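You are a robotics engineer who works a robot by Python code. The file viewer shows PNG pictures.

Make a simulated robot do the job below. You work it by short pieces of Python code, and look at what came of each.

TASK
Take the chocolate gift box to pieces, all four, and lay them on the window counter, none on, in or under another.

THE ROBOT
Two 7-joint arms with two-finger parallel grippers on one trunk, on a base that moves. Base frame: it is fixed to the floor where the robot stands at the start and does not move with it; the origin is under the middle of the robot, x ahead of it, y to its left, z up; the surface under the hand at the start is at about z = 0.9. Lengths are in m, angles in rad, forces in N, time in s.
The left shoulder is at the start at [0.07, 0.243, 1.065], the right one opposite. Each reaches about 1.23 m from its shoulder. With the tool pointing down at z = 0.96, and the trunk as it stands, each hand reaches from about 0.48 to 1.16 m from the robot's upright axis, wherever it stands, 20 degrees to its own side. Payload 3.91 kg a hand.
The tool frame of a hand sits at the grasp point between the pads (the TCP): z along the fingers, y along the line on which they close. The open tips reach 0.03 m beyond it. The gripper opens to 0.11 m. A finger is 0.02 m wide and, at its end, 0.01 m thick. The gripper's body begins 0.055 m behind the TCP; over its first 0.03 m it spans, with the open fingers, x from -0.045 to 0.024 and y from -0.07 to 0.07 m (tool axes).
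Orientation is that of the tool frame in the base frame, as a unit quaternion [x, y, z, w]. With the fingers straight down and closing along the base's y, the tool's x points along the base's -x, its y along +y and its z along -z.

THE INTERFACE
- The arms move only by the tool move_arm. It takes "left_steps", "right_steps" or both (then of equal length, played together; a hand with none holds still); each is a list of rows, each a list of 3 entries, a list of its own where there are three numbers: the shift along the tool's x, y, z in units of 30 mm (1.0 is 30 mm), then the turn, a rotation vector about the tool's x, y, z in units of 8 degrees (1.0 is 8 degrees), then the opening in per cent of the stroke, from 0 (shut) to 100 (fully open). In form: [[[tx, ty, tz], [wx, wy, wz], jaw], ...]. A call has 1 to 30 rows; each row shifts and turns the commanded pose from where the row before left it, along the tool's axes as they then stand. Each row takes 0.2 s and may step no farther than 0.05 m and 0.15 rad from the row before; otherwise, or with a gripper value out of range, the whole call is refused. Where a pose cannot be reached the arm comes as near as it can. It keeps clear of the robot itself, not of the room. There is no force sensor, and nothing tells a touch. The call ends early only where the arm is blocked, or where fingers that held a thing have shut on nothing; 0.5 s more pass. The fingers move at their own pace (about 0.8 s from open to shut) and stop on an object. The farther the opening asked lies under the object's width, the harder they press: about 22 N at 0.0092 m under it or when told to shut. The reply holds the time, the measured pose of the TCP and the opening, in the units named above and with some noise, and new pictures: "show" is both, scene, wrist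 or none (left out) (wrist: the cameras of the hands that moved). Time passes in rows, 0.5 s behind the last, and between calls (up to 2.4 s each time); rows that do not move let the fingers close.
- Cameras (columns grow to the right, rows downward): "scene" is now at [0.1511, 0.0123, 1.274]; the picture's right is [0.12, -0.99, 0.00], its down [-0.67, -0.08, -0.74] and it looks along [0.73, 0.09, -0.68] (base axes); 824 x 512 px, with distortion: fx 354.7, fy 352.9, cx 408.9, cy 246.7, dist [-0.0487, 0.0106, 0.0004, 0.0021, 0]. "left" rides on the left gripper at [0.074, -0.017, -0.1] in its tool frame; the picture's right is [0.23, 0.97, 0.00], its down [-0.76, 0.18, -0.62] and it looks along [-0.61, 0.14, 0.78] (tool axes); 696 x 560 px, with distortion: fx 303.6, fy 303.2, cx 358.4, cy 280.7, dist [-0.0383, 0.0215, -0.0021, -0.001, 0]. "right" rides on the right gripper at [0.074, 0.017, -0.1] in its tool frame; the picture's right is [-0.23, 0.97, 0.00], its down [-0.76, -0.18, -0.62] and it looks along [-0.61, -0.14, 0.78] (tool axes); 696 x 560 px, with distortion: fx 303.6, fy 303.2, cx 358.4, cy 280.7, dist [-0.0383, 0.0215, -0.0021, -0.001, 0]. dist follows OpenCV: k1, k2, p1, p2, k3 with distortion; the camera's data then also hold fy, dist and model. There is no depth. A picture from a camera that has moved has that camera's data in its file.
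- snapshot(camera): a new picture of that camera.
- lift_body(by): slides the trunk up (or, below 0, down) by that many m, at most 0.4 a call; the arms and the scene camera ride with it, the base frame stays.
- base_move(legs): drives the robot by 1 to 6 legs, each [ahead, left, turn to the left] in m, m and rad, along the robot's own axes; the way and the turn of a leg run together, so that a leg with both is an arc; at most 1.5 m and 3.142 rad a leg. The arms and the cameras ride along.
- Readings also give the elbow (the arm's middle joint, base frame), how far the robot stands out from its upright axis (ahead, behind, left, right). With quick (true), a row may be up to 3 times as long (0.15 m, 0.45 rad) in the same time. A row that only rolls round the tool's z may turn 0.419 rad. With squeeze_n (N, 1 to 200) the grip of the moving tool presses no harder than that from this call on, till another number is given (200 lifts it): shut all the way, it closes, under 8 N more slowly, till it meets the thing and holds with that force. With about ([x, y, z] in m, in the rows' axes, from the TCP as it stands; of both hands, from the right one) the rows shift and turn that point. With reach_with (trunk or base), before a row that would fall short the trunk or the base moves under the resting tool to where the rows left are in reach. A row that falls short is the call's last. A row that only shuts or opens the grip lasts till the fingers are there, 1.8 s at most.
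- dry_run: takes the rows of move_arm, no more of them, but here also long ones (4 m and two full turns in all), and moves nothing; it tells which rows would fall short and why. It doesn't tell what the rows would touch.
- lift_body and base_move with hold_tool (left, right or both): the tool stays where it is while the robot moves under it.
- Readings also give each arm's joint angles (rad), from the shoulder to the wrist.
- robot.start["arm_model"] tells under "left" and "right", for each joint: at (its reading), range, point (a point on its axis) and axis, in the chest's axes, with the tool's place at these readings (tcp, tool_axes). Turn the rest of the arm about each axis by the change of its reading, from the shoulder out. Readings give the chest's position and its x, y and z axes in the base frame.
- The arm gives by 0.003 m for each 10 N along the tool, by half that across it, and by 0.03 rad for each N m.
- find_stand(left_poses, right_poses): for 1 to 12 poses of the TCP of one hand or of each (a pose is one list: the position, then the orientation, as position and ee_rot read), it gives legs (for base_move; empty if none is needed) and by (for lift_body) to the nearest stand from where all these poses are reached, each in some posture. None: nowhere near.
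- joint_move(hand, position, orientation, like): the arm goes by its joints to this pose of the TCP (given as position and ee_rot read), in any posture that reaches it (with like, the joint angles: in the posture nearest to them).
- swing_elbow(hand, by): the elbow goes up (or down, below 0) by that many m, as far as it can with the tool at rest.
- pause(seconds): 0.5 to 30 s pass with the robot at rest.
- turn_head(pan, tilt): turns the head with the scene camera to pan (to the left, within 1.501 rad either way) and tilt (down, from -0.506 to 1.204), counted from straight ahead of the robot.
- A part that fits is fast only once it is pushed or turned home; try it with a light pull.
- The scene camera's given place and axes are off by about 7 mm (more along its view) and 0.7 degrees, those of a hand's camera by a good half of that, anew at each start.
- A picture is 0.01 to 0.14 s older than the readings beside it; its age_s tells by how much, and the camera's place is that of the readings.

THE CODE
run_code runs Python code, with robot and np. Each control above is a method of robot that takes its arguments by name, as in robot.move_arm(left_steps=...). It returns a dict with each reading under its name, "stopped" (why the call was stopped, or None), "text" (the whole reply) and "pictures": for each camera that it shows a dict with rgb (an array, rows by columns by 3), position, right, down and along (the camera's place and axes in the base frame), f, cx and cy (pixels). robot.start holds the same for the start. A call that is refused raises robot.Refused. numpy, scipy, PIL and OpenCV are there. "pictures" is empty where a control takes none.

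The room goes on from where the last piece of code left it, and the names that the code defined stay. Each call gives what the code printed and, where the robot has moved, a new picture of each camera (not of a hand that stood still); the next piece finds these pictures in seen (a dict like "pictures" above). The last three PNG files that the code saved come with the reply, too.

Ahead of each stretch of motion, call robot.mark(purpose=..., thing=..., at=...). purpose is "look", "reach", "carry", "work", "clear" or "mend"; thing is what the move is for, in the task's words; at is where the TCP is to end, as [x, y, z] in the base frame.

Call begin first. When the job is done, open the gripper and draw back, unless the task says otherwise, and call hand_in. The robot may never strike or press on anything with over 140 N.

Request:
begin()

```text
The code runs in /workdir/runs/start0.
t: 0.0
left_position: [0.7244, 0.4008, 1.1427]
left_ee_rot: [0.0, 1.0, 0.0, -0.001]
left_grip_width: 0.11
left_joint angles: [1.705, 1.037, -1.211, 1.773, 1.74, -2.014, 0.785]
left_elbow: [0.3691, 0.6911, 1.1185]
right_position: [0.7213, -0.166, 1.227]
right_ee_rot: [-0.001, 1.0, -0.001, -0.001]
right_grip_width: 0.1098
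right_joint angles: [1.854, 0.688, -1.255, 1.719, -1.26, 2.012, -2.004]
right_elbow: [0.4899, -0.5557, 1.1985]
trunk travel left (down, up): [-0.51, 0.43]
robot x, y, heading: [-0.0011, 0.0001, -0.003]
stands out: [0.791, 0.27, 0.785, 0.649]
chest position: [0.0105, 0.0016, 1.0627]
chest axes: [[1.0, 0.0, -0.0095], [0.0, 1.0, -0.0014], [0.0095, 0.0014, 1.0]]
head pan, tilt: [0.117, 0.733]
at 0 s; pictures: scene, right, left
```

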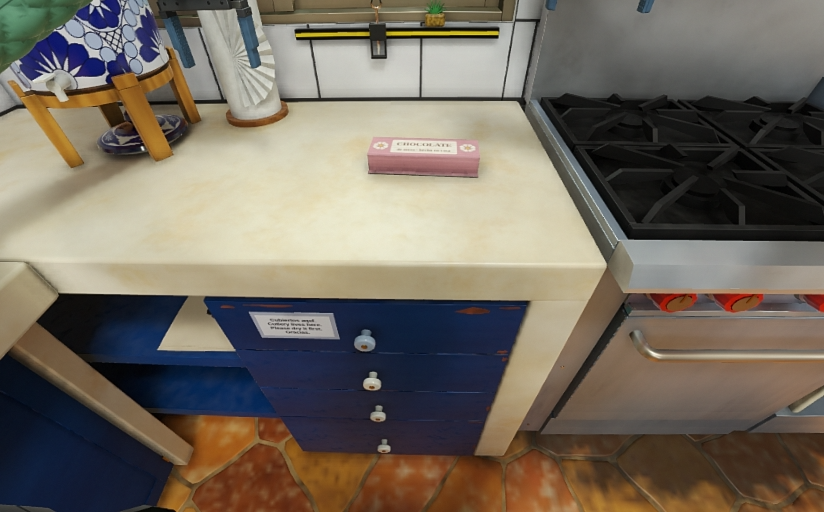

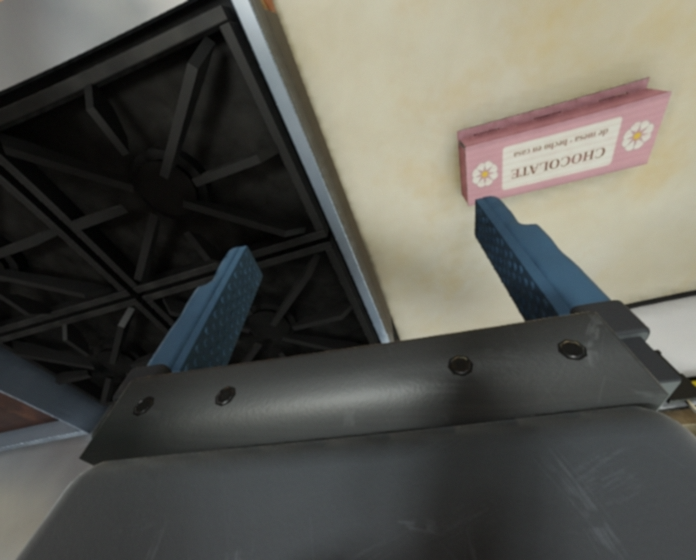

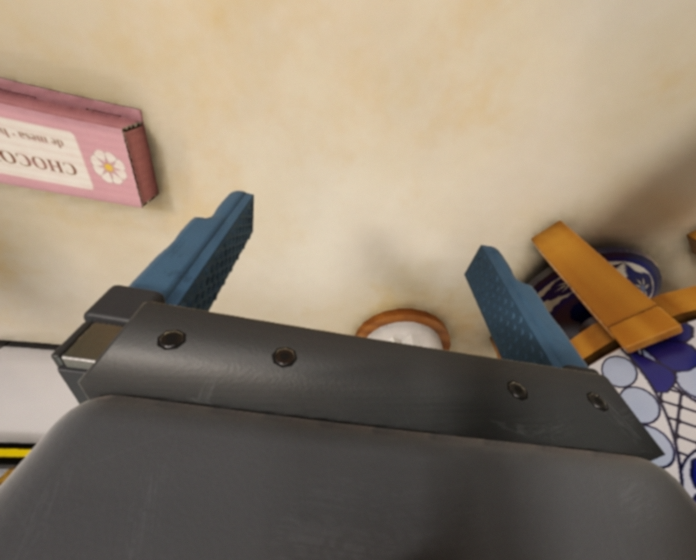

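```python
from PIL import Image
import cv2, os
print(robot.start.keys())
print(robot.start['arm_model'])
P=robot.start['pictures']
for k,p in P.items():
    print(k,{a:b for a,b in p.items() if a!='rgb'})
def crop(p,box,name,s=6):
    im=Image.fromarray(p['rgb']).crop(box)
    im=im.resize((im.width*s,im.height*s),Image.BICUBIC); im.save(name)
crop(P['scene'],(350,120,500,195),'a.png',8)
crop(P['right'],(440,60,696,220),'b.png',5)
crop(P['left'],(0,60,180,220),'c.png',6)
```

```text
dict_keys(['stopped', 'text', 't', 'left_position', 'left_ee_rot', 'left_grip_width', 'left_joint angles', 'left_elbow', 'right_position', 'right_ee_rot', 'right_grip_width', 'right_joint angles', 'right_elbow', 'trunk travel left (down, up)', 'robot x, y, heading', 'stands out', 'chest position', 'chest axes', 'head pan, tilt', 'pictures', 'arm_model'])
{'left': {'at': [1.70466, 1.03742, -1.21161, 1.77308, 1.73974, -2.01341, 0.78522], 'range': [[-1.15192, 2.96706], [-0.40143, 2.56563], [-2.56563, 2.56563], [0.03491, 2.51327], [-2.86234, 2.86234], [-2.00713, 2.00713], [-3.00197, 3.00197]], 'point': [[0.0599, 0.1543, 0.0015], [0.0599, 0.241, 0.0017], [0.1415, 0.3806, 0.0137], [0.3598, 0.6889, 0.0588], [0.4845, 0.6144, 0.1349], [0.6988, 0.3972, 0.2837], [0.6998, 0.3973, 0.2287]], 'axis': [[0.0, -1.0, -0.0014], [-0.1429, -0.0014, 0.9897], [-0.5032, -0.861, -0.0739], [0.4334, -0.1775, -0.8836], [-0.6313, 0.6399, -0.4382], [-0.7068, -0.7072, -0.0144], [-0.018, -0.0024, 0.9998]], 'slides': [False, False, False, False, False, False, False], 'tcp': [0.7022, 0.3977, 0.0937], 'tool_axes': [[-0.9998, -0.0001, -0.018], [-0.0001, 1.0, 0.0024], [0.018, 0.0024, -0.9998]]}, 'right': {'at': [1.85424, 0.68731, -1.25437, 1.71967, -1.26048, 2.01184, -2.00434], 'range': [[-1.15192, 2.96706], [-0.40143, 2.56563],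 [-2.56563, 2.56563], [0.03491, 2.51327], [-2.86234, 2.86234], [-2.00713, 2.00713], [-3.00197, 3.00197]], 'point': [[0.0599, -0.1574, 0.0011], [0.0599, -0.244, 0.001], [0.1799, -0.347, 0.037], [0.4782, -0.56, 0.1388], [0.5675, -0.4483, 0.219], [0.6938, -0.17, 0.3666], [0.6948, -0.1699, 0.3116]], 'axis': [[0.0, -1.0, -0.0014], [0.2888, 0.0014, -0.9574], [0.7401, -0.6347, 0.2224], [-0.4635, -0.2418, 0.8525], [0.3722, 0.82, 0.4349], [-0.9073, 0.4202, -0.0159], [0.0182, 0.0015, -0.9998]], 'slides': [False, False, False, False, False, False, False], 'tcp': [0.6973, -0.1697, 0.1767], 'tool_axes': [[-0.9998, 0.0002, -0.0182], [0.0001, 1.0, 0.0015], [0.0182, 0.0015, -0.9998]]}}
scene {'position': array([0.1511, 0.0123, 1.274 ]), 'right': array([ 1.170e-01, -9.931e-01,  3.000e-04]), 'down': array([-0.672 , -0.0794, -0.7363]), 'along': array([ 0.7312,  0.086 , -0.6767]), 'f': 354.7, 'cx': 408.9, 'cy': 246.7, 'fy': 352.9, 'dist': array([-0.0487,  0.0106,  0.0004,  0.0021,  0.    ]), 'model': 'radial', 'age_s': 0.044}
right {'position': array([ 0.6474, -0.1495,  1.327 ]), 'right': array([ 2.286e-01,  9.735e-01, -9.000e-04]), 'down': array([ 0.7622, -0.1784,  0.6223]), 'along': array([ 0.6056, -0.1429, -0.7827]), 'f': 303.6, 'cx': 358.4, 'cy': 280.7, 'fy': 303.2, 'dist': array([-0.0383,  0.0215, -0.0021, -0.001 ,  0.    ]), 'model': 'radial', 'age_s': 0.036}
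left {'position': array([0.6509, 0.3845, 1.2429]), 'right': array([-2.282e-01,  9.736e-01,  6.000e-04]), 'down': array([0.7624, 0.1783, 0.622 ]), 'along': array([ 0.6055,  0.1425, -0.7831]), 'f': 303.6, 'cx': 358.4, 'cy': 280.7, 'fy': 303.2, 'dist': array([-0.0383,  0.0215, -0.0021, -0.001 ,  0.    ]), 'model': 'radial', 'age_s': 0.039}
at 0 s; pictures: a.png, b.png, c.png
```

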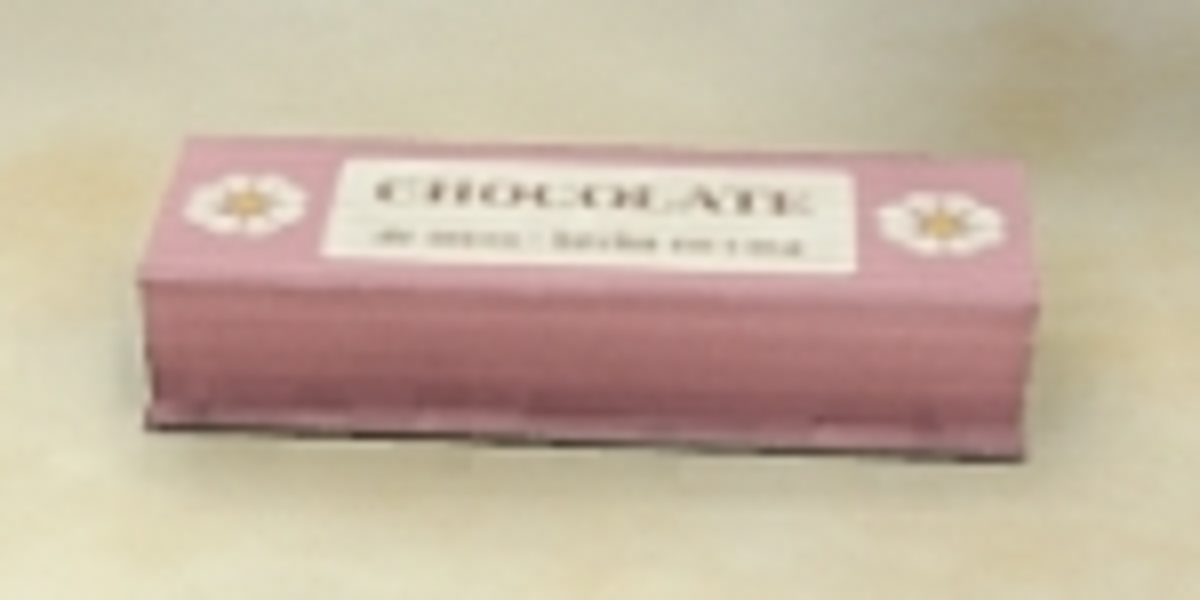

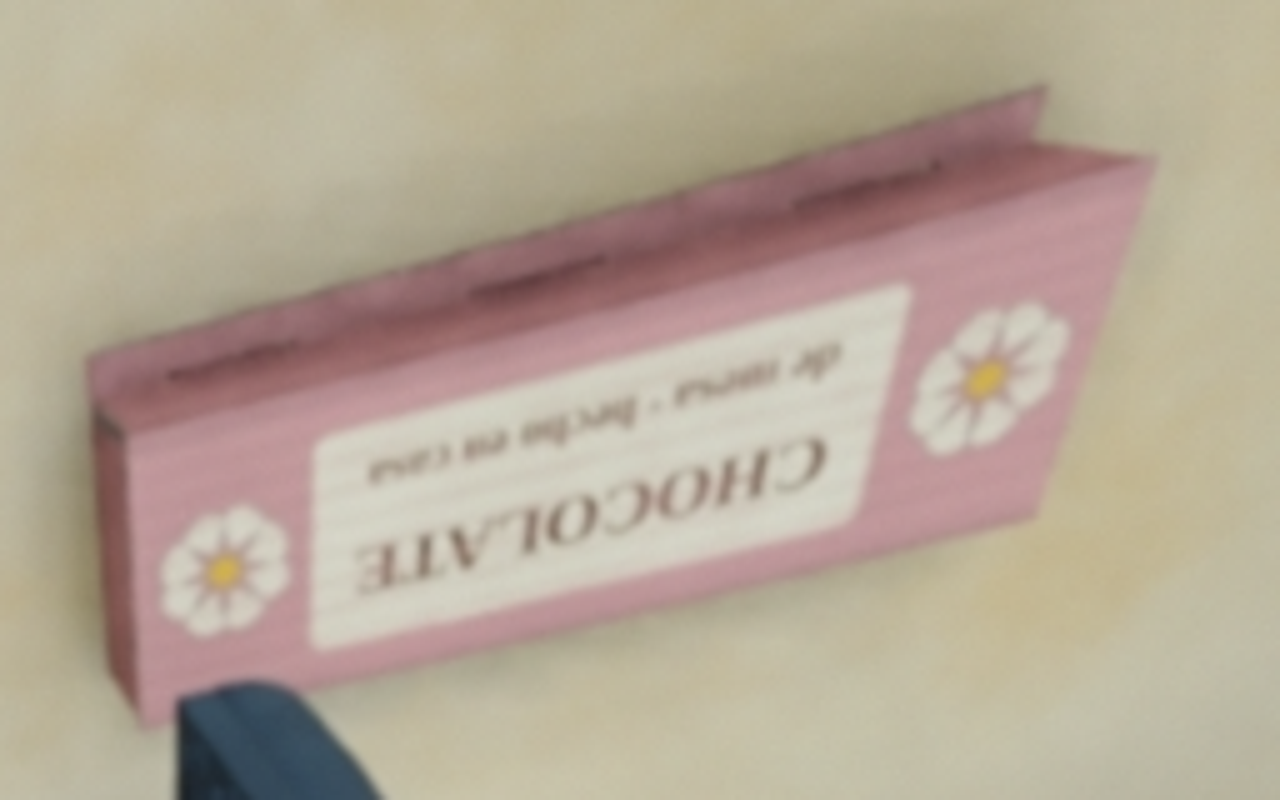

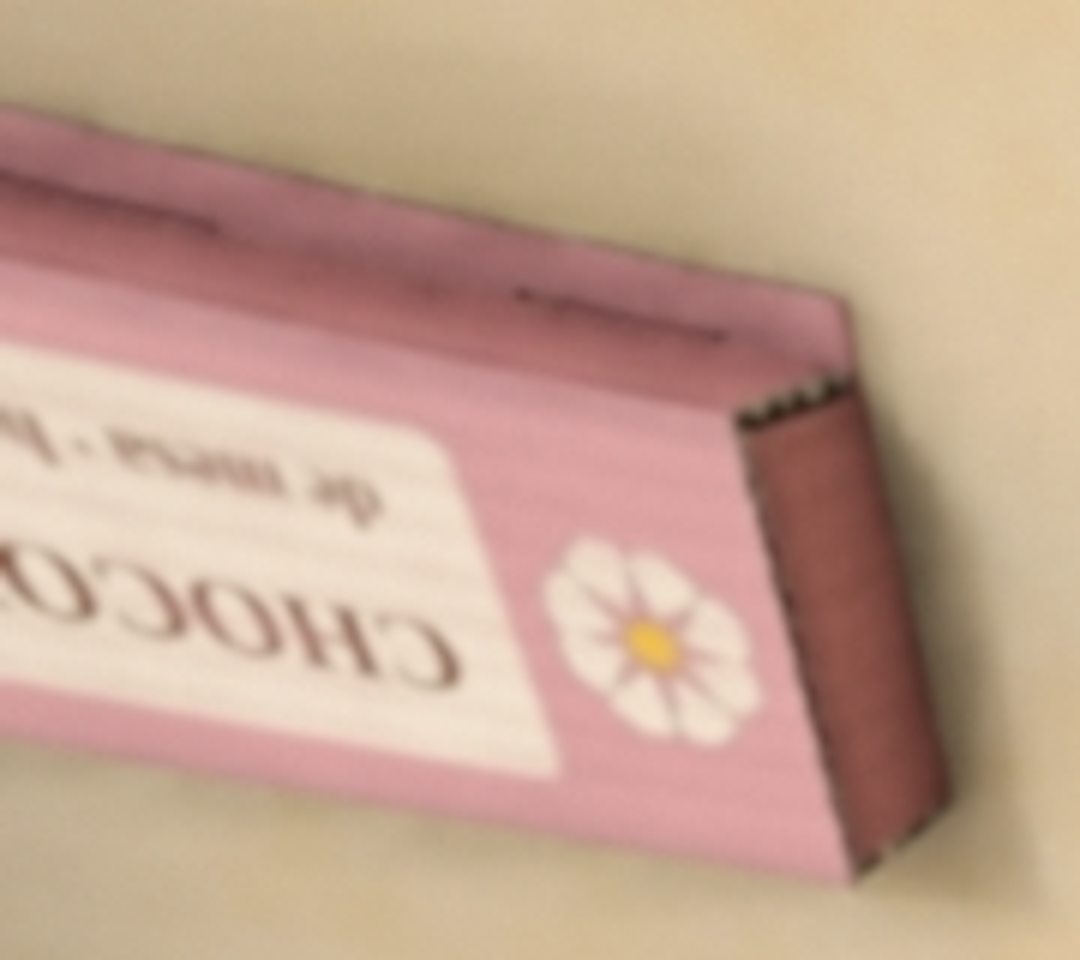

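```python
from scipy.spatial.transform import Rotation as Rot
def Kof(p): return np.array([[p['f'],0,p['cx']],[0,p.get('fy',p['f']),p['cy']],[0,0,1.]])
def ray(p,uv):
    n=cv2.undistortPoints(np.array([[uv]],float),Kof(p),np.array(p['dist'],float))[0,0]
    d=n[0]*np.array(p['right'])+n[1]*np.array(p['down'])+np.array(p['along'])
    return np.array(p['position'],float),d/np.linalg.norm(d)
def onz(p,uv,z):
    o,d=ray(p,uv); return o+d*(z-o[2])/d[2]
def proj(p,X):
    X=np.atleast_2d(np.array(X,float))-p['position']
    c=np.stack([X@p['right'],X@p['down'],X@p['along']],1)
    return cv2.projectPoints(c,np.zeros(3),np.zeros(3),Kof(p),np.array(p['dist'],float))[0][:,0]
def tri(obs):
    A=np.zeros((3,3));b=np.zeros(3)
    for p,uv in obs:
        o,d=ray(p,uv);M=np.eye(3)-np.outer(d,d);A+=M;b+=M@o
    X=np.linalg.solve(A,b)
    return X,[np.round(proj(p,X)[0]-uv,1) for p,uv in obs]
np.set_printoptions(precision=4,suppress=True)
S=lambda x,y:(P['scene'],(350+x/8-.5,120+y/8-.5))
R=lambda x,y:(P['right'],(440+x/5-.5,60+y/5-.5))
L=lambda x,y:(P['left'],(0+x/6-.5,60+y/6-.5))
pts={'flowerL':[S(243,204),R(986,380),L(652,642)],
'flowerR':[S(938,224),R(224,571)],
'top near L':[S(138,278),R(1156,158),L(737,417)],
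'top far L':[S(187,135),R(1037,517),L(853,884)],
'top near R':[S(1041,304),R(127,436)],
'top far R':[S(1024,160),R(142,727)],
'flange L':[S(145,425),R(1047,85),L(848,298)],
'flange R':[S(1027,455),R(87,358)],
'label nearL':[S(320,255),R(910,283),L(440,430)],
'label farL':[S(346,159),R(855,522),L(560,778)],
}
for k,v in pts.items(): print(k,*tri(v))
# mean of several frames
def avg(cam,n=6):
    ps=[robot.snapshot(camera=cam)['pictures'][cam] for i in range(n)]
    p=dict(ps[-1]); p['rgb']=np.mean([q['rgb'].astype(float) for q in ps],0).round().astype(np.uint8); return p
Image.fromarray(P['scene']['rgb']).resize((1648,1024),Image.BICUBIC).save('a.png')
```

```text
flowerL [0.8086 0.1552 0.9363] [array([-2.7,  2.2]), array([-1.5, -0.3]), array([-6.5,  3.7])]
flowerR [ 0.8108 -0.0252  0.9454] [array([-0.2, -0.1]), array([-0.3, -0.1])]
top near L [0.7686 0.1757 0.9349] [array([-3.6,  2.4]), array([-2.3,  0.1]), array([-8.2,  4. ])]
top far L [0.8479 0.1785 0.9357] [array([-3.1,  2. ]), array([-2.2,  0.3]), array([-6.3,  3.2])]
top near R [ 0.772  -0.0491  0.9458] [array([-0.4, -0.2]), array([-0.6, -0.1])]
top far R [ 0.8486 -0.0469  0.9461] [array([-0.4, -0.2]), array([-0.7, -0.2])]
flange L [0.7574 0.1751 0.8996] [array([-3.9,  2.5]), array([-1.9,  0.4]), array([-8.2,  3.7])]
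flange R [ 0.7619 -0.0496  0.9105] [array([-0.6, -0.3]), array([-0.9, -0.2])]
label nearL [0.7814 0.1312 0.9364] [array([-3. ,  2.7]), array([-1.2, -0.5]), array([-8.3,  4.3])]
label farL [0.8375 0.1332 0.9366] [array([-2.8,  1.9]), array([-2.1, -0.1]), array([-6.1,  3.2])]
at 0 s; pictures: a.png
```

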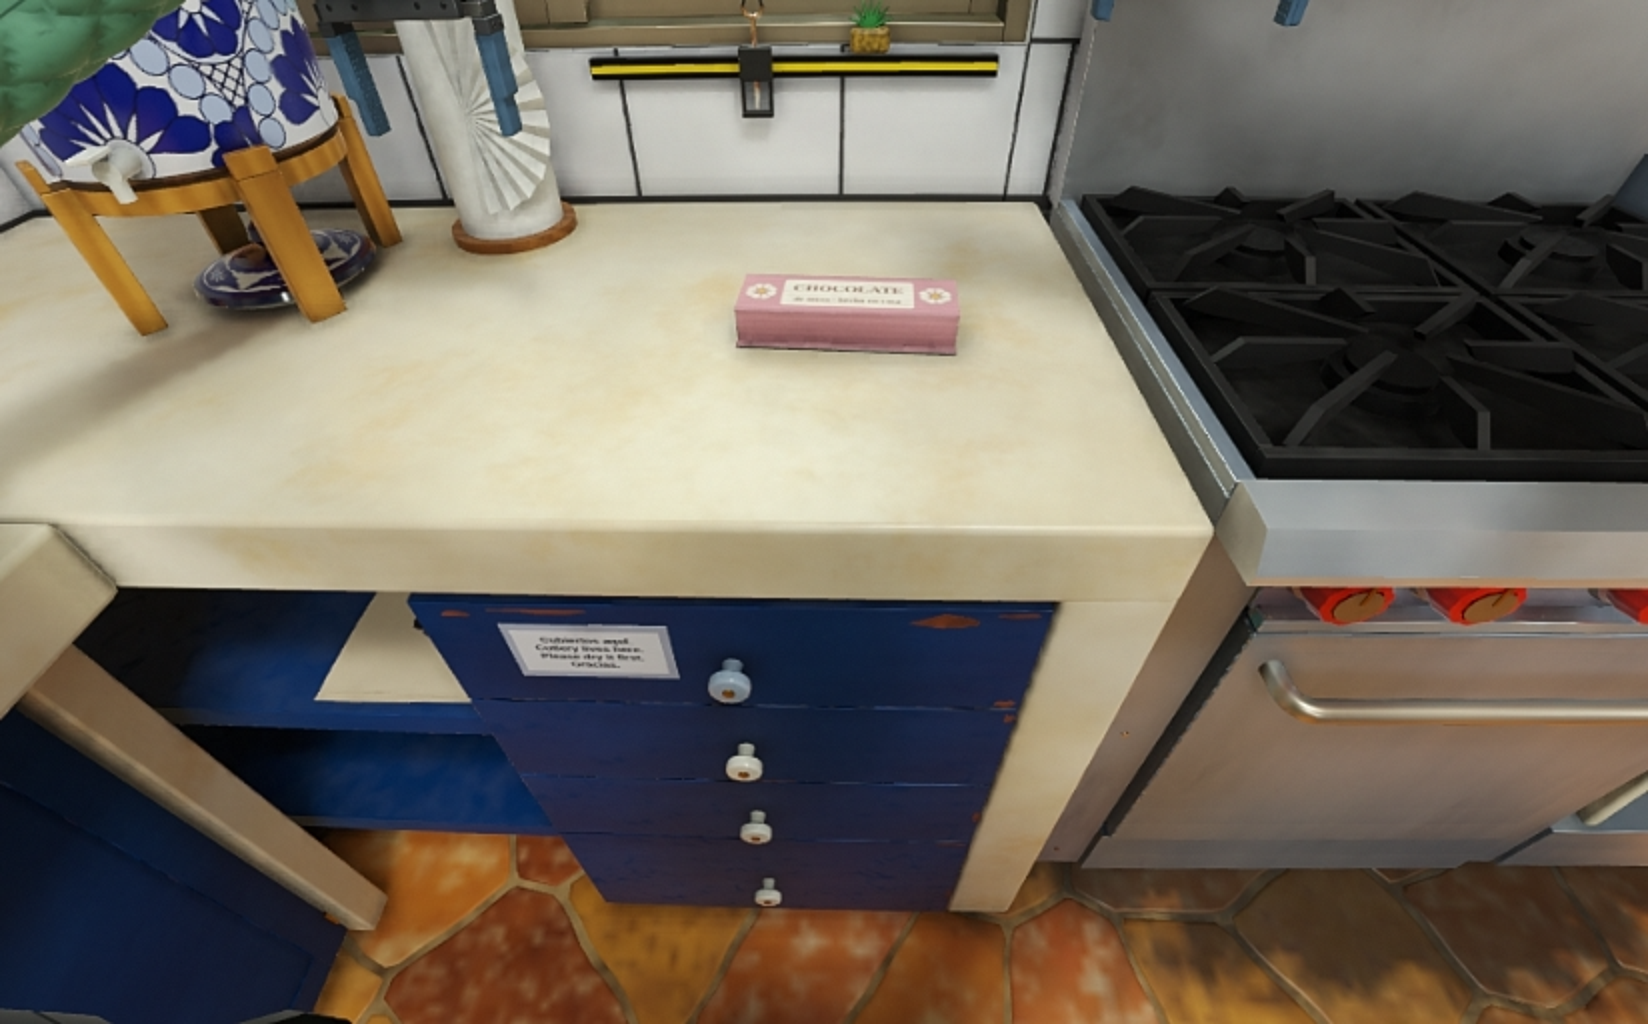

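```python
A={c:avg(c,10) for c in ['scene','left','right']}
def crop2(p,box,name,s=6,gain=1.0,sharp=1.0):
    a=p['rgb'][box[1]:box[3],box[0]:box[2]].astype(np.float32)
    a=a+sharp*(a-cv2.GaussianBlur(a,(0,0),1.2))
    a=cv2.resize(a,None,fx=s,fy=s,interpolation=cv2.INTER_CUBIC)
    Image.fromarray(np.clip(a*gain,0,255).astype(np.uint8)).save(name)
crop2(A['scene'],(355,125,495,190),'a.png',10,1.1,0.3)
crop2(A['right'],(445,65,685,215),'b.png',6,1.3)
crop2(A['left'],(60,85,180,220),'c.png',9,1.3)
```

```text
at 0 s; pictures: a.png, b.png, c.png
```

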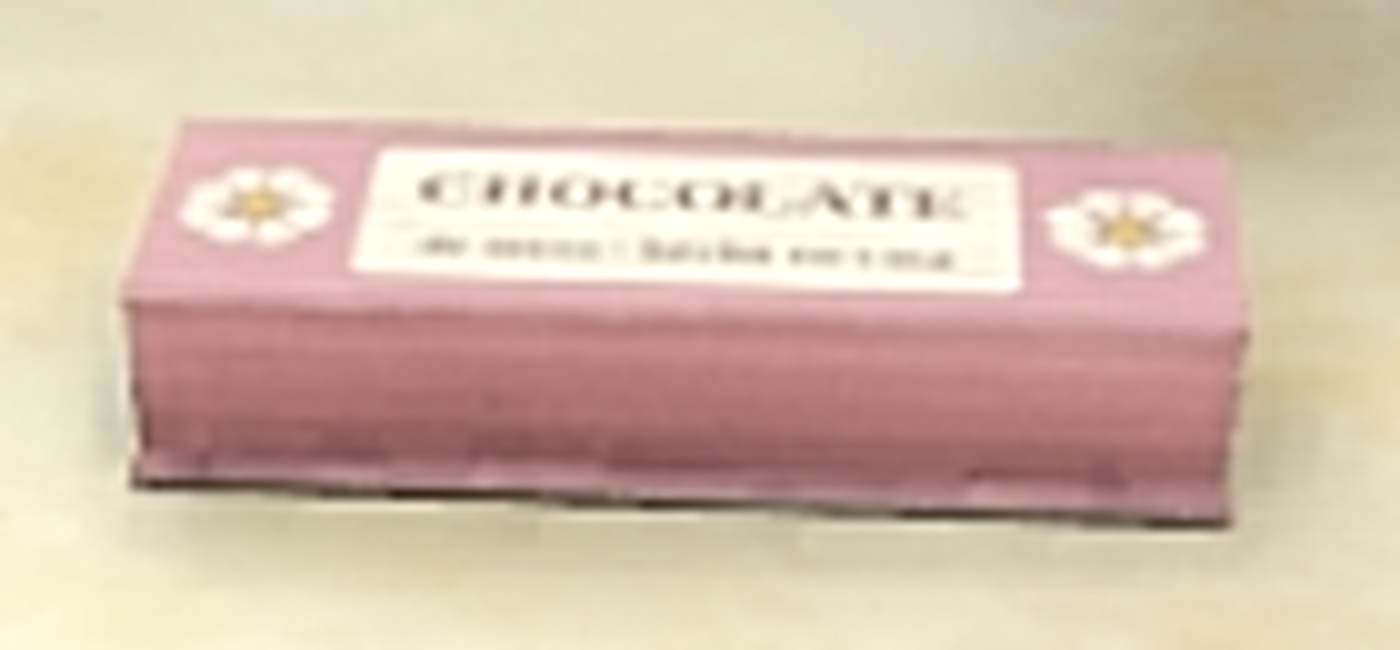

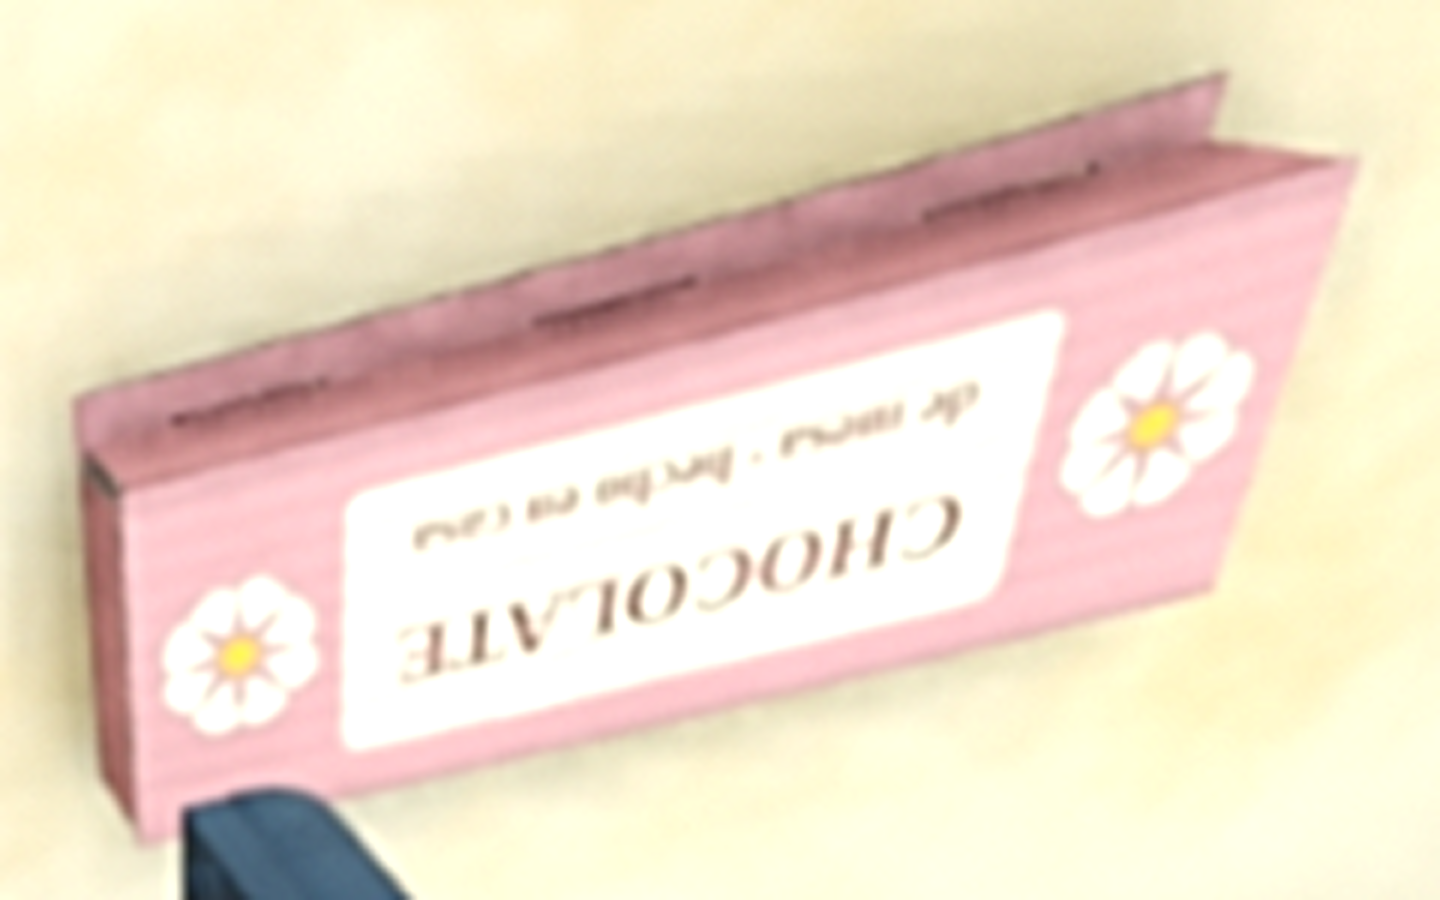

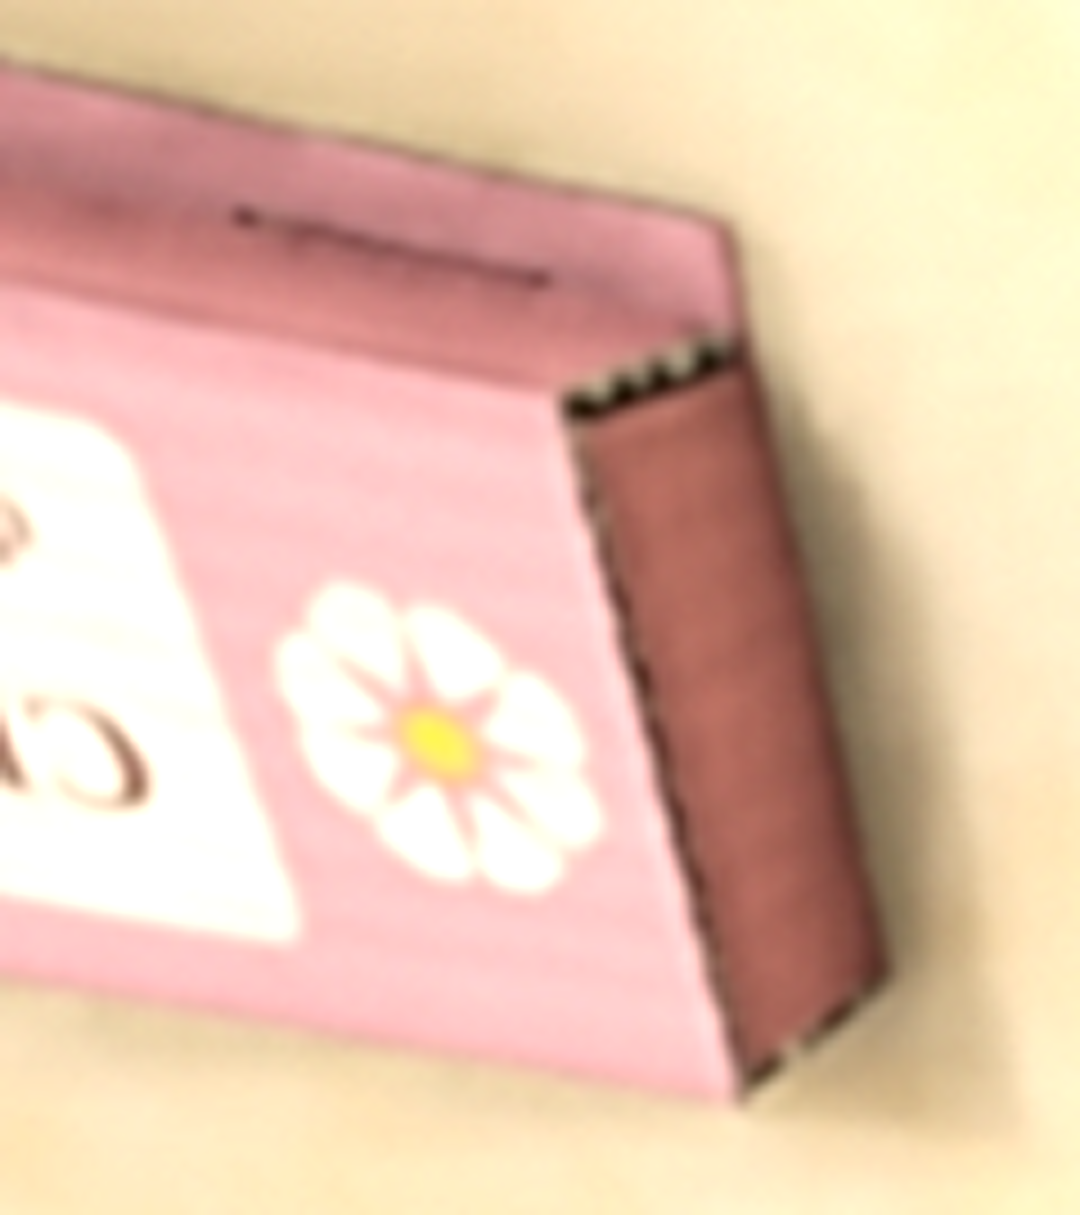

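```python
st=robot.start
def T(r,h):
    return np.array(r[h+'_position']),Rot.from_quat(r[h+'_ee_rot'])
def tips(r,h):
    p,q=T(r,h); w=r[h+'_grip_width']/2
    return np.array([p+q.apply([x,s*(w+t),0.03]) for s in(-1,1) for t in (0,0.01) for x in(-.01,.01)])
def cropm(p,box,s=8,pts=None,gain=1.0,sharp=0.5):
    a=p['rgb'][box[1]:box[3],box[0]:box[2]].astype(np.float32)
    a=a+sharp*(a-cv2.GaussianBlur(a,(0,0),1.2))
    a=cv2.resize(a,None,fx=s,fy=s,interpolation=cv2.INTER_CUBIC)
    a=np.ascontiguousarray(np.clip(a*gain,0,255).astype(np.uint8))
    if pts is not None:
        for u,v in proj(p,pts):
            cv2.circle(a,(int((u+.5-box[0])*s),int((v+.5-box[1])*s)),3,(255,0,0),-1)
    return a
def save(a,n): Image.fromarray(a).save(n)
save(np.hstack([cropm(A['left'],(190,170,270,250),8,tips(st,'left')),cropm(A['left'],(450,225,530,305),8,tips(st,'left'))]),'a.png')
save(np.hstack([cropm(A['right'],(200,225,280,305),8,tips(st,'right'),1.5),cropm(A['right'],(455,175,535,255),8,tips(st,'right'))]),'b.png')
save(np.vstack([cropm(A['scene'],(150,0,290,80),8,tips(st,'left')),cropm(A['scene'],(530,0,670,40),8,tips(st,'right'))]),'c.png')
```

```text
at 0 s; pictures: a.png, b.png, c.png
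```

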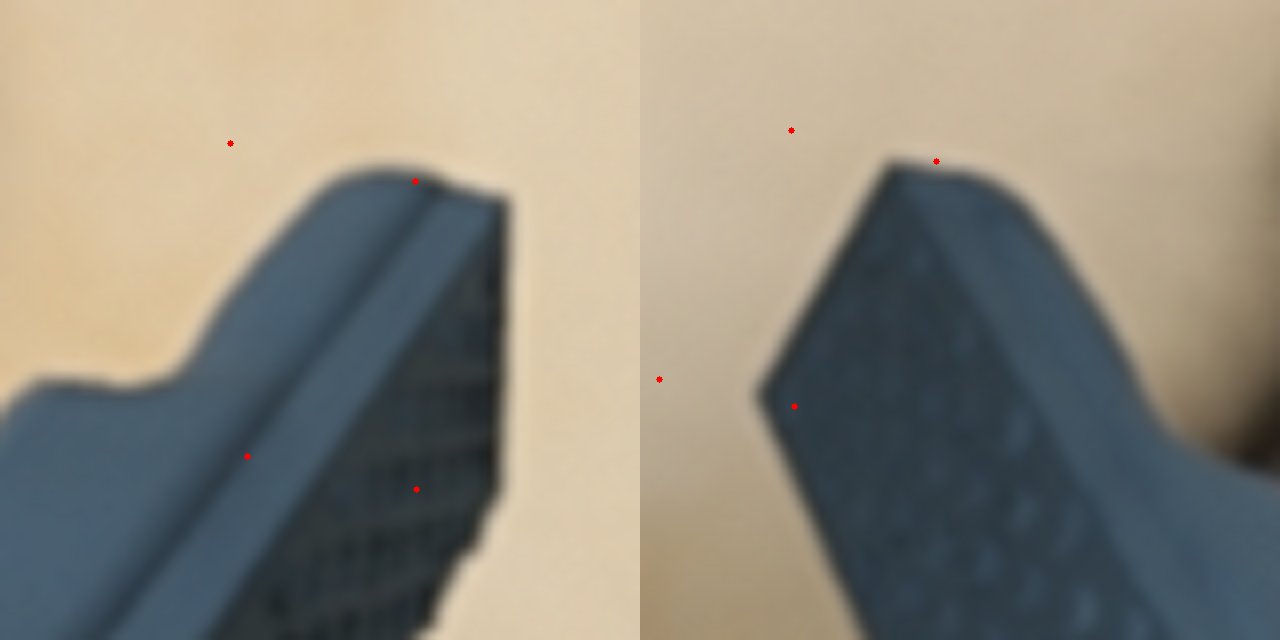

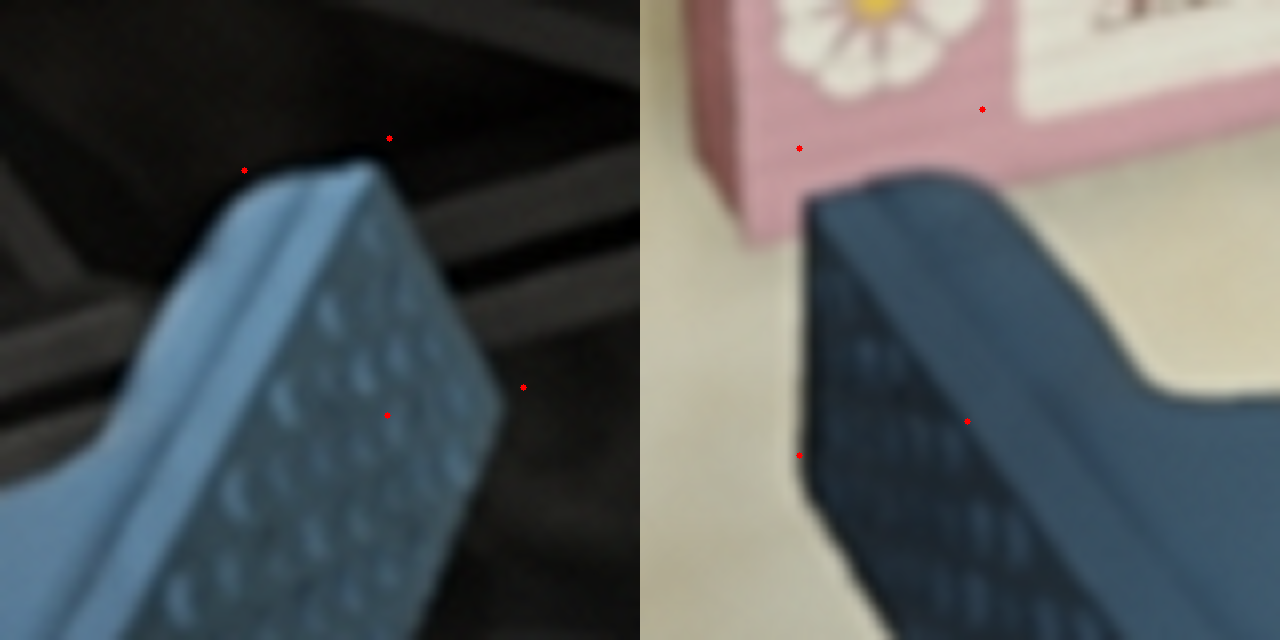

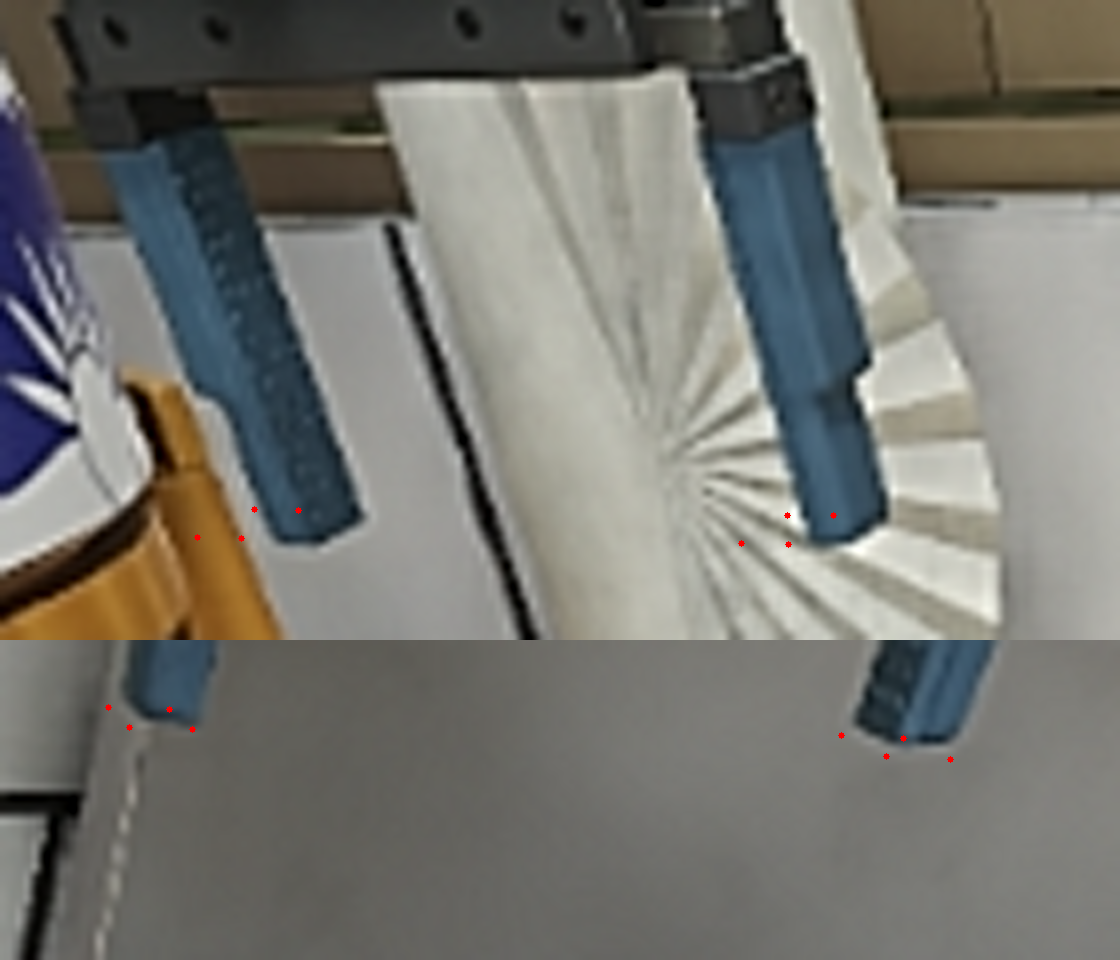

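```python
from scipy.optimize import least_squares
CAL={c:np.zeros(6) for c in ['scene','left','right']}
def cor(p,cam,e=None):
    e=CAL[cam] if e is None else e
    M=np.stack([p['right'],p['down'],p['along']],1)
    U,_,Vt=np.linalg.svd(M);M=U@Vt
    q=dict(p); q['position']=np.array(p['position'])+M@e[:3]
    M2=M@Rot.from_rotvec(e[3:]).as_matrix()
    q['right'],q['down'],q['along']=M2.T
    return q
def px(x0,y0,s): return lambda x,y:(x0+x/s-.5,y0+y/s-.5)
def tip(r,h,x,s):
    p,q=T(r,h); return p+q.apply([x*0.01,s*r[h+'_grip_width']/2,0.03])
known=[] # cam,pic,uv,X,sigma
for cam,h,f,lst in [('left','left',px(190,170,8),[(1,-1,511,200),(-1,-1,502,495)]),
  ('left','left',px(450,225,8),[(1,1,248,158),(-1,1,115,397)]),
  ('right','right',px(200,225,8),[(1,-1,375,157),(-1,-1,506,400)]),
  ('right','right',px(455,175,8),[(1,1,163,196),(-1,1,160,490)]),
  ('scene','left',px(150,0,8),[(-1,1,364,519),(1,1,312,546),(1,-1,808,543)]),
  ('scene','right',px(530,0,8),[(1,1,198,82),(-1,-1,855,84),(1,-1,898,105)])]:
    for x,s,u,v in lst: known.append((cam,P[cam],f(u,v),tip(st,h,x,s),1.0))
camof={id(P[c]):c for c in P}
free={k:[(camof[id(p)],p,uv) for p,uv in v] for k,v in pts.items()}
groups=[['flowerL','flowerR','top near L','top far L','top near R','top far R','label nearL','label farL'],['flange L','flange R']]
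def BA(verbose=True):
    names=list(free); cams=list(CAL)
    X0=np.array([tri([(cor(p,c),uv) for c,p,uv in free[n]])[0] for n in names])
    def res(v):
        E={c:v[6*i:6*i+6] for i,c in enumerate(cams)}; X=dict(zip(names,v[18:].reshape(-1,3)));r=[]
        for c in cams:
            k=1 if c=='scene' else .6
            r+=list(E[c]/(k*np.array([.005,.005,.008,.009,.009,.009])))
        for c,p,uv,Y,s in known: r+=list((proj(cor(p,c,E[c]),Y)[0]-uv)/s)
        for n in names:
            for c,p,uv in free[n]: r+=list((proj(cor(p,c,E[c]),X[n])[0]-uv)/.6)
        for g in groups:
            z=np.array([X[n][2] for n in g]); r+=list((z-z.mean())/.0004)
        return np.array(r)
    s=least_squares(res,np.r_[np.concatenate([CAL[c] for c in cams]),X0.ravel()],x_scale=.01,loss='soft_l1',f_scale=2)
    for i,c in enumerate(cams): CAL[c]=s.x[6*i:6*i+6]
    X=dict(zip(names,s.x[18:].reshape(-1,3)))
    if verbose:
        print(CAL,'rms',np.sqrt(np.mean(s.fun**2)),'max',abs(s.fun).max())
        for n in names: print(n,X[n])
    return X
X=BA()
sc=cor(P['scene'],'scene')
for n,uv in dict(frontR=(606,262),frontL=(30,260),backR=(518,101),backM=(300,101),towel=(257,126),leg=(162,160),leg2=(75,166)).items(): print(n,onz(sc,uv,.9))
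```

```text
{'scene': array([-0.0029,  0.001 , -0.0127, -0.0104, -0.0093,  0.0044]), 'left': array([-0.0054, -0.0009,  0.0012,  0.0018, -0.0015, -0.0077]), 'right': array([-0.0007, -0.0016,  0.0008,  0.0015,  0.0075, -0.0048])} rms 0.6105007860511618 max 1.7847228263259276
flowerL [0.8046 0.1575 0.9374]
flowerR [ 0.8118 -0.0202  0.9372]
top near L [0.7648 0.1784 0.9368]
top far L [0.843  0.1814 0.9373]
top near R [ 0.7727 -0.0445  0.9373]
top far R [ 0.8508 -0.0416  0.9373]
flange L [0.7535 0.1777 0.9007]
flange R [ 0.7626 -0.0447  0.9008]
label nearL [0.778  0.1337 0.9371]
label farL [0.8334 0.1359 0.9376]
frontR [ 0.5438 -0.2329  0.9   ]
frontL [0.4455 0.6717 0.9   ]
backR [ 1.1837 -0.1678  0.9   ]
backM [1.1264 0.4568 0.9   ]
towel [0.9526 0.5095 0.9   ]
leg [0.7668 0.6532 0.9   ]
leg2 [0.7258 0.8467 0.9   ]
at 0 s; pictures: none, as the robot has not moved
```

```python
from scipy.spatial.transform import Slerp
last=st
CMD={h:[*T(st,h),100.0] for h in('left','right')}
def Rz(d): return Rot.from_euler('z',d,degrees=True)
DOWN=Rot.from_quat([0,1,0,0])
def ori(yaw,pitch=0,roll=0):
    # yaw about base z from the start attitude; pitch>0 swings the fingers toward the camera side (tool +x)
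    return Rz(yaw)*DOWN*Rot.from_euler('y',pitch,degrees=True)*Rot.from_euler('x',roll,degrees=True)
def rows_of(start,poses):
    p,q=start[0],start[1];out=[]
    for p2,q2,g in poses:
        out.append([list(map(float,q.inv().apply(p2-p)/.03)),list(map(float,(q.inv()*q2).as_rotvec()/np.radians(8))),float(np.clip(g,0,100))]);p,q=p2,q2
    return out
def cost(start,wps,v,w):
    W=[start]+list(wps)
    return np.array([max(np.linalg.norm(np.array(b[0])-a[0])/v,(a[1].inv()*b[1]).magnitude()/w,1e-3) for a,b in zip(W,W[1:])])
def path(start,wps,n=None,v=.035,w=.12,ease=True,smooth=0):
    W=[start]+list(wps); c=cost(start,wps,v,w); s=np.r_[0,np.cumsum(c)]
    if n is None: n=int(np.ceil(s[-1]))+(1 if ease else 0)
    d=np.ones(n)
    if ease and n>2: d[0]=d[-1]=.5
    t=np.minimum(np.cumsum(d)/d.sum()*s[-1],s[-1])
    Pp=np.array([x[0] for x in W],float); sl=Slerp(s,Rot.concatenate([x[1] for x in W]))
    pos=np.stack([np.interp(t,s,Pp[:,i]) for i in range(3)],1)
    for _ in range(smooth):
        e=np.vstack([Pp[0],pos]); pos[:-1]=.25*e[:-2]+.5*e[1:-1]+.25*e[2:]
    g=np.interp(t,s,[x[2] for x in W])
    return [(pos[i],sl(t[i]),g[i]) for i in range(n)]
def rep(r):
    print('t',r['t'],'stopped',r['stopped'])
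    for h in('left','right'):
        p,q=T(r,h); print(h,p,'err mm',np.round((p-CMD[h][0])*1e3,1),'rot deg',np.round(np.degrees((q*CMD[h][1].inv()).as_rotvec()),1),'w',r[h+'_grip_width'],'J',r[h+'_joint angles'],'elb',r[h+'_elbow'])
def play(left=None,right=None,dry=False,**kw):
    global last
    D={h:list(x) for h,x in(('left',left),('right',right)) if x}
    n=max(map(len,D.values()))
    for h in D: D[h]+= [D[h][-1]]*(n-len(D[h]))
    a={h+'_steps':rows_of(CMD[h],D[h]) for h in D}
    if dry:
        r=robot.dry_run(**a); print(n,r['text']); return r
    r=robot.move_arm(**a,**kw); last=r
    for h in D: CMD[h]=list(D[h][-1])
    rep(r)
    if r['stopped']: print(r['text'])
    return r
YAW=2.1
U=Rz(YAW).apply([0,1,0]); V=Rz(YAW).apply([1,0,0]); Z=np.array([0,0,1.])
C0=np.array([.8078,.0685,0])
def B(u,v,z): return C0+u*U+v*V+z*Z
for yaw,pitch in[(90,0),(-90,0),(90,-20),(-90,20)]:
    print('R',yaw,pitch); play(right=path(CMD['right'],[(B(-.08,0,1.02),ori(YAW+yaw,pitch),100),(B(-.08,0,.94),ori(YAW+yaw,pitch),100)]),dry=True)
for pitch in(60,68):
    q=ori(YAW+90,pitch); t=B(.1115,0,.918)-q.apply([0,0,.03])
    print('L',pitch); play(left=path(CMD['left'],[(t+.06*U+.02*Z,q,0),(t,q,0),(t-.03*U,q,0)]),dry=True)
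```

```text
R 90 0
17 right hand would fall short: row 10, 11, 12, 13, 14, 15 (row 10: joint 6, 7 at its end (1 is at the shoulder); short by 0.015 m and 0.087 rad; another posture of the arm reaches the last pose; with reach_with the robot looks for a place from which the rows are in reach)
R -90 0
17 every row is in reach
R 90 -20
17 right hand would fall short: row 10, 11, 12, 13, 14, 15 (row 10: joint 7 at its end (1 is at the shoulder); short by 0.015 m and 0.087 rad; another posture of the arm reaches the last pose; with reach_with the robot looks for a place from which the rows are in reach)
R -90 20
17 every row is in reach
L 60
20 every row is in reach
L 68
20 every row is in reach
at 0 s; pictures: scene
```

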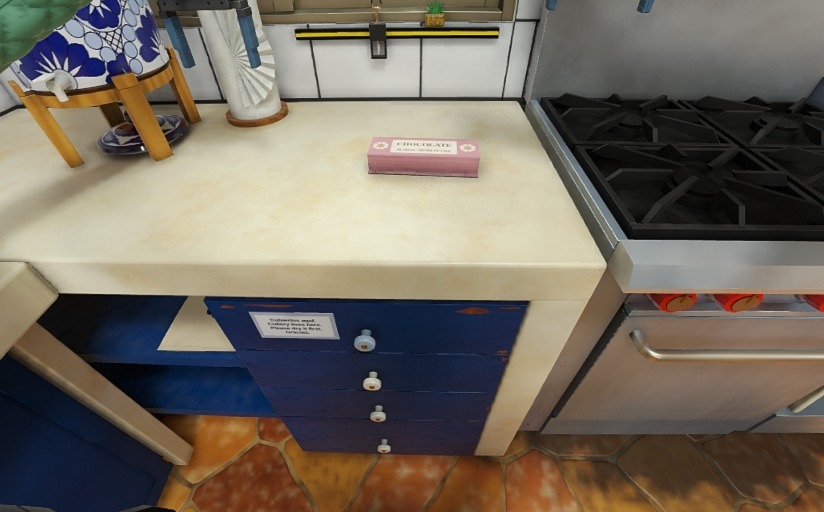

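```python
qR=ori(YAW-90,25); qL=ori(YAW+90,66)
def tcp(tipc,q): return np.array(tipc)-q.apply([0,0,.03])
gR=tcp(B(-.078,0,.913),qR); preR=gR-qR.apply([0,0,.065])
pL=tcp(B(.1115,0,.915),qL); preL=pL+.045*U+.018*Z
pr=path(CMD['right'],[(preR,qR,100)],n=17); pl=path(CMD['left'],[(preL,qL,0)],n=17)
r=play(left=pl,right=pr,dry=True)
if 'every row' in r['text'] and 'short' not in r['text']:
    robot.mark(purpose='reach',thing='chocolate gift box',at=list(map(float,gR)))
    r=play(left=pl,right=pr)
```

```text
17 every row is in reach
t 4.7 stopped None
left [0.7983 0.2508 0.9455] err mm [-2.8 -1.5  0.3] rot deg [0.1 0.2 0.1] w 0.0002 J [1.4, 1.058, -1.401, 1.717, 2.515, -0.967, 1.923] elb [0.3633, 0.6999, 1.0185]
right [ 0.8123 -0.0506  1.001 ] err mm [ 0.2 -1.   1.9] rot deg [ 0.2 -0.2 -0.1] w 0.1098 J [1.738, 0.654, -1.585, 1.684, -1.196, 1.267, -0.6] elb [0.5123, -0.5399, 1.141]
at 5 s; pictures: scene, right, left
```

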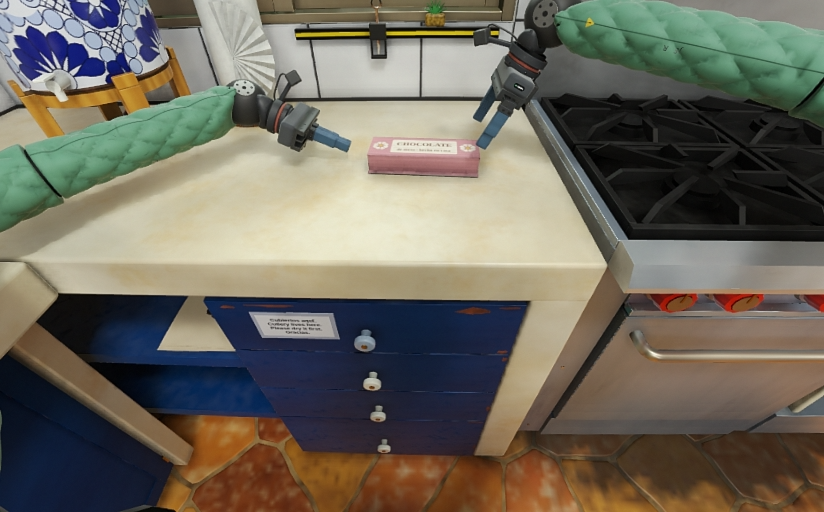

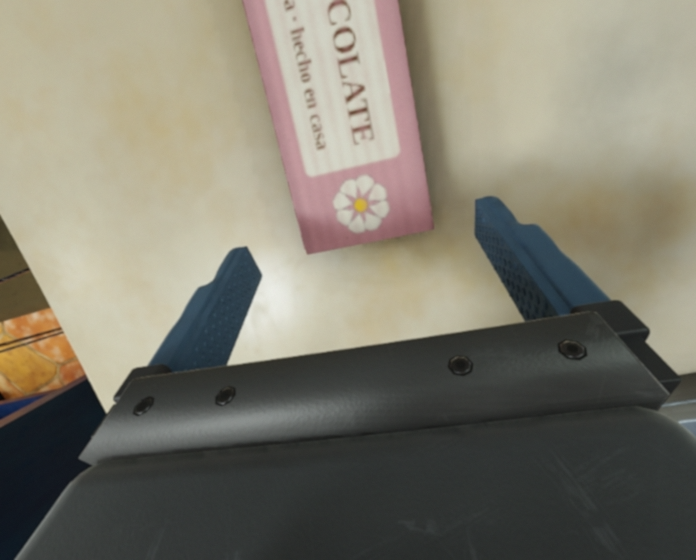

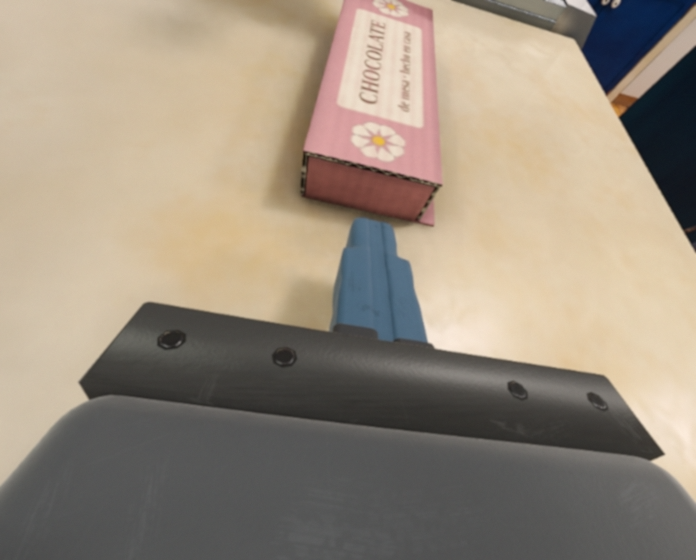

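```python
A2={c:avg(c,8) for c in ['scene','left','right']}
save(cropm(A2['left'],(285,130,455,240),8,gain=1.4,sharp=1),'a.png')
save(cropm(A2['right'],(240,100,460,270),6,gain=1.1,sharp=1),'b.png')
save(cropm(A2['scene'],(220,10,560,200),4),'c.png')
r=robot.snapshot(camera='left'); print(r['text'])
```

```text
taken
at 5 s; pictures: a.png, b.png, c.png
```

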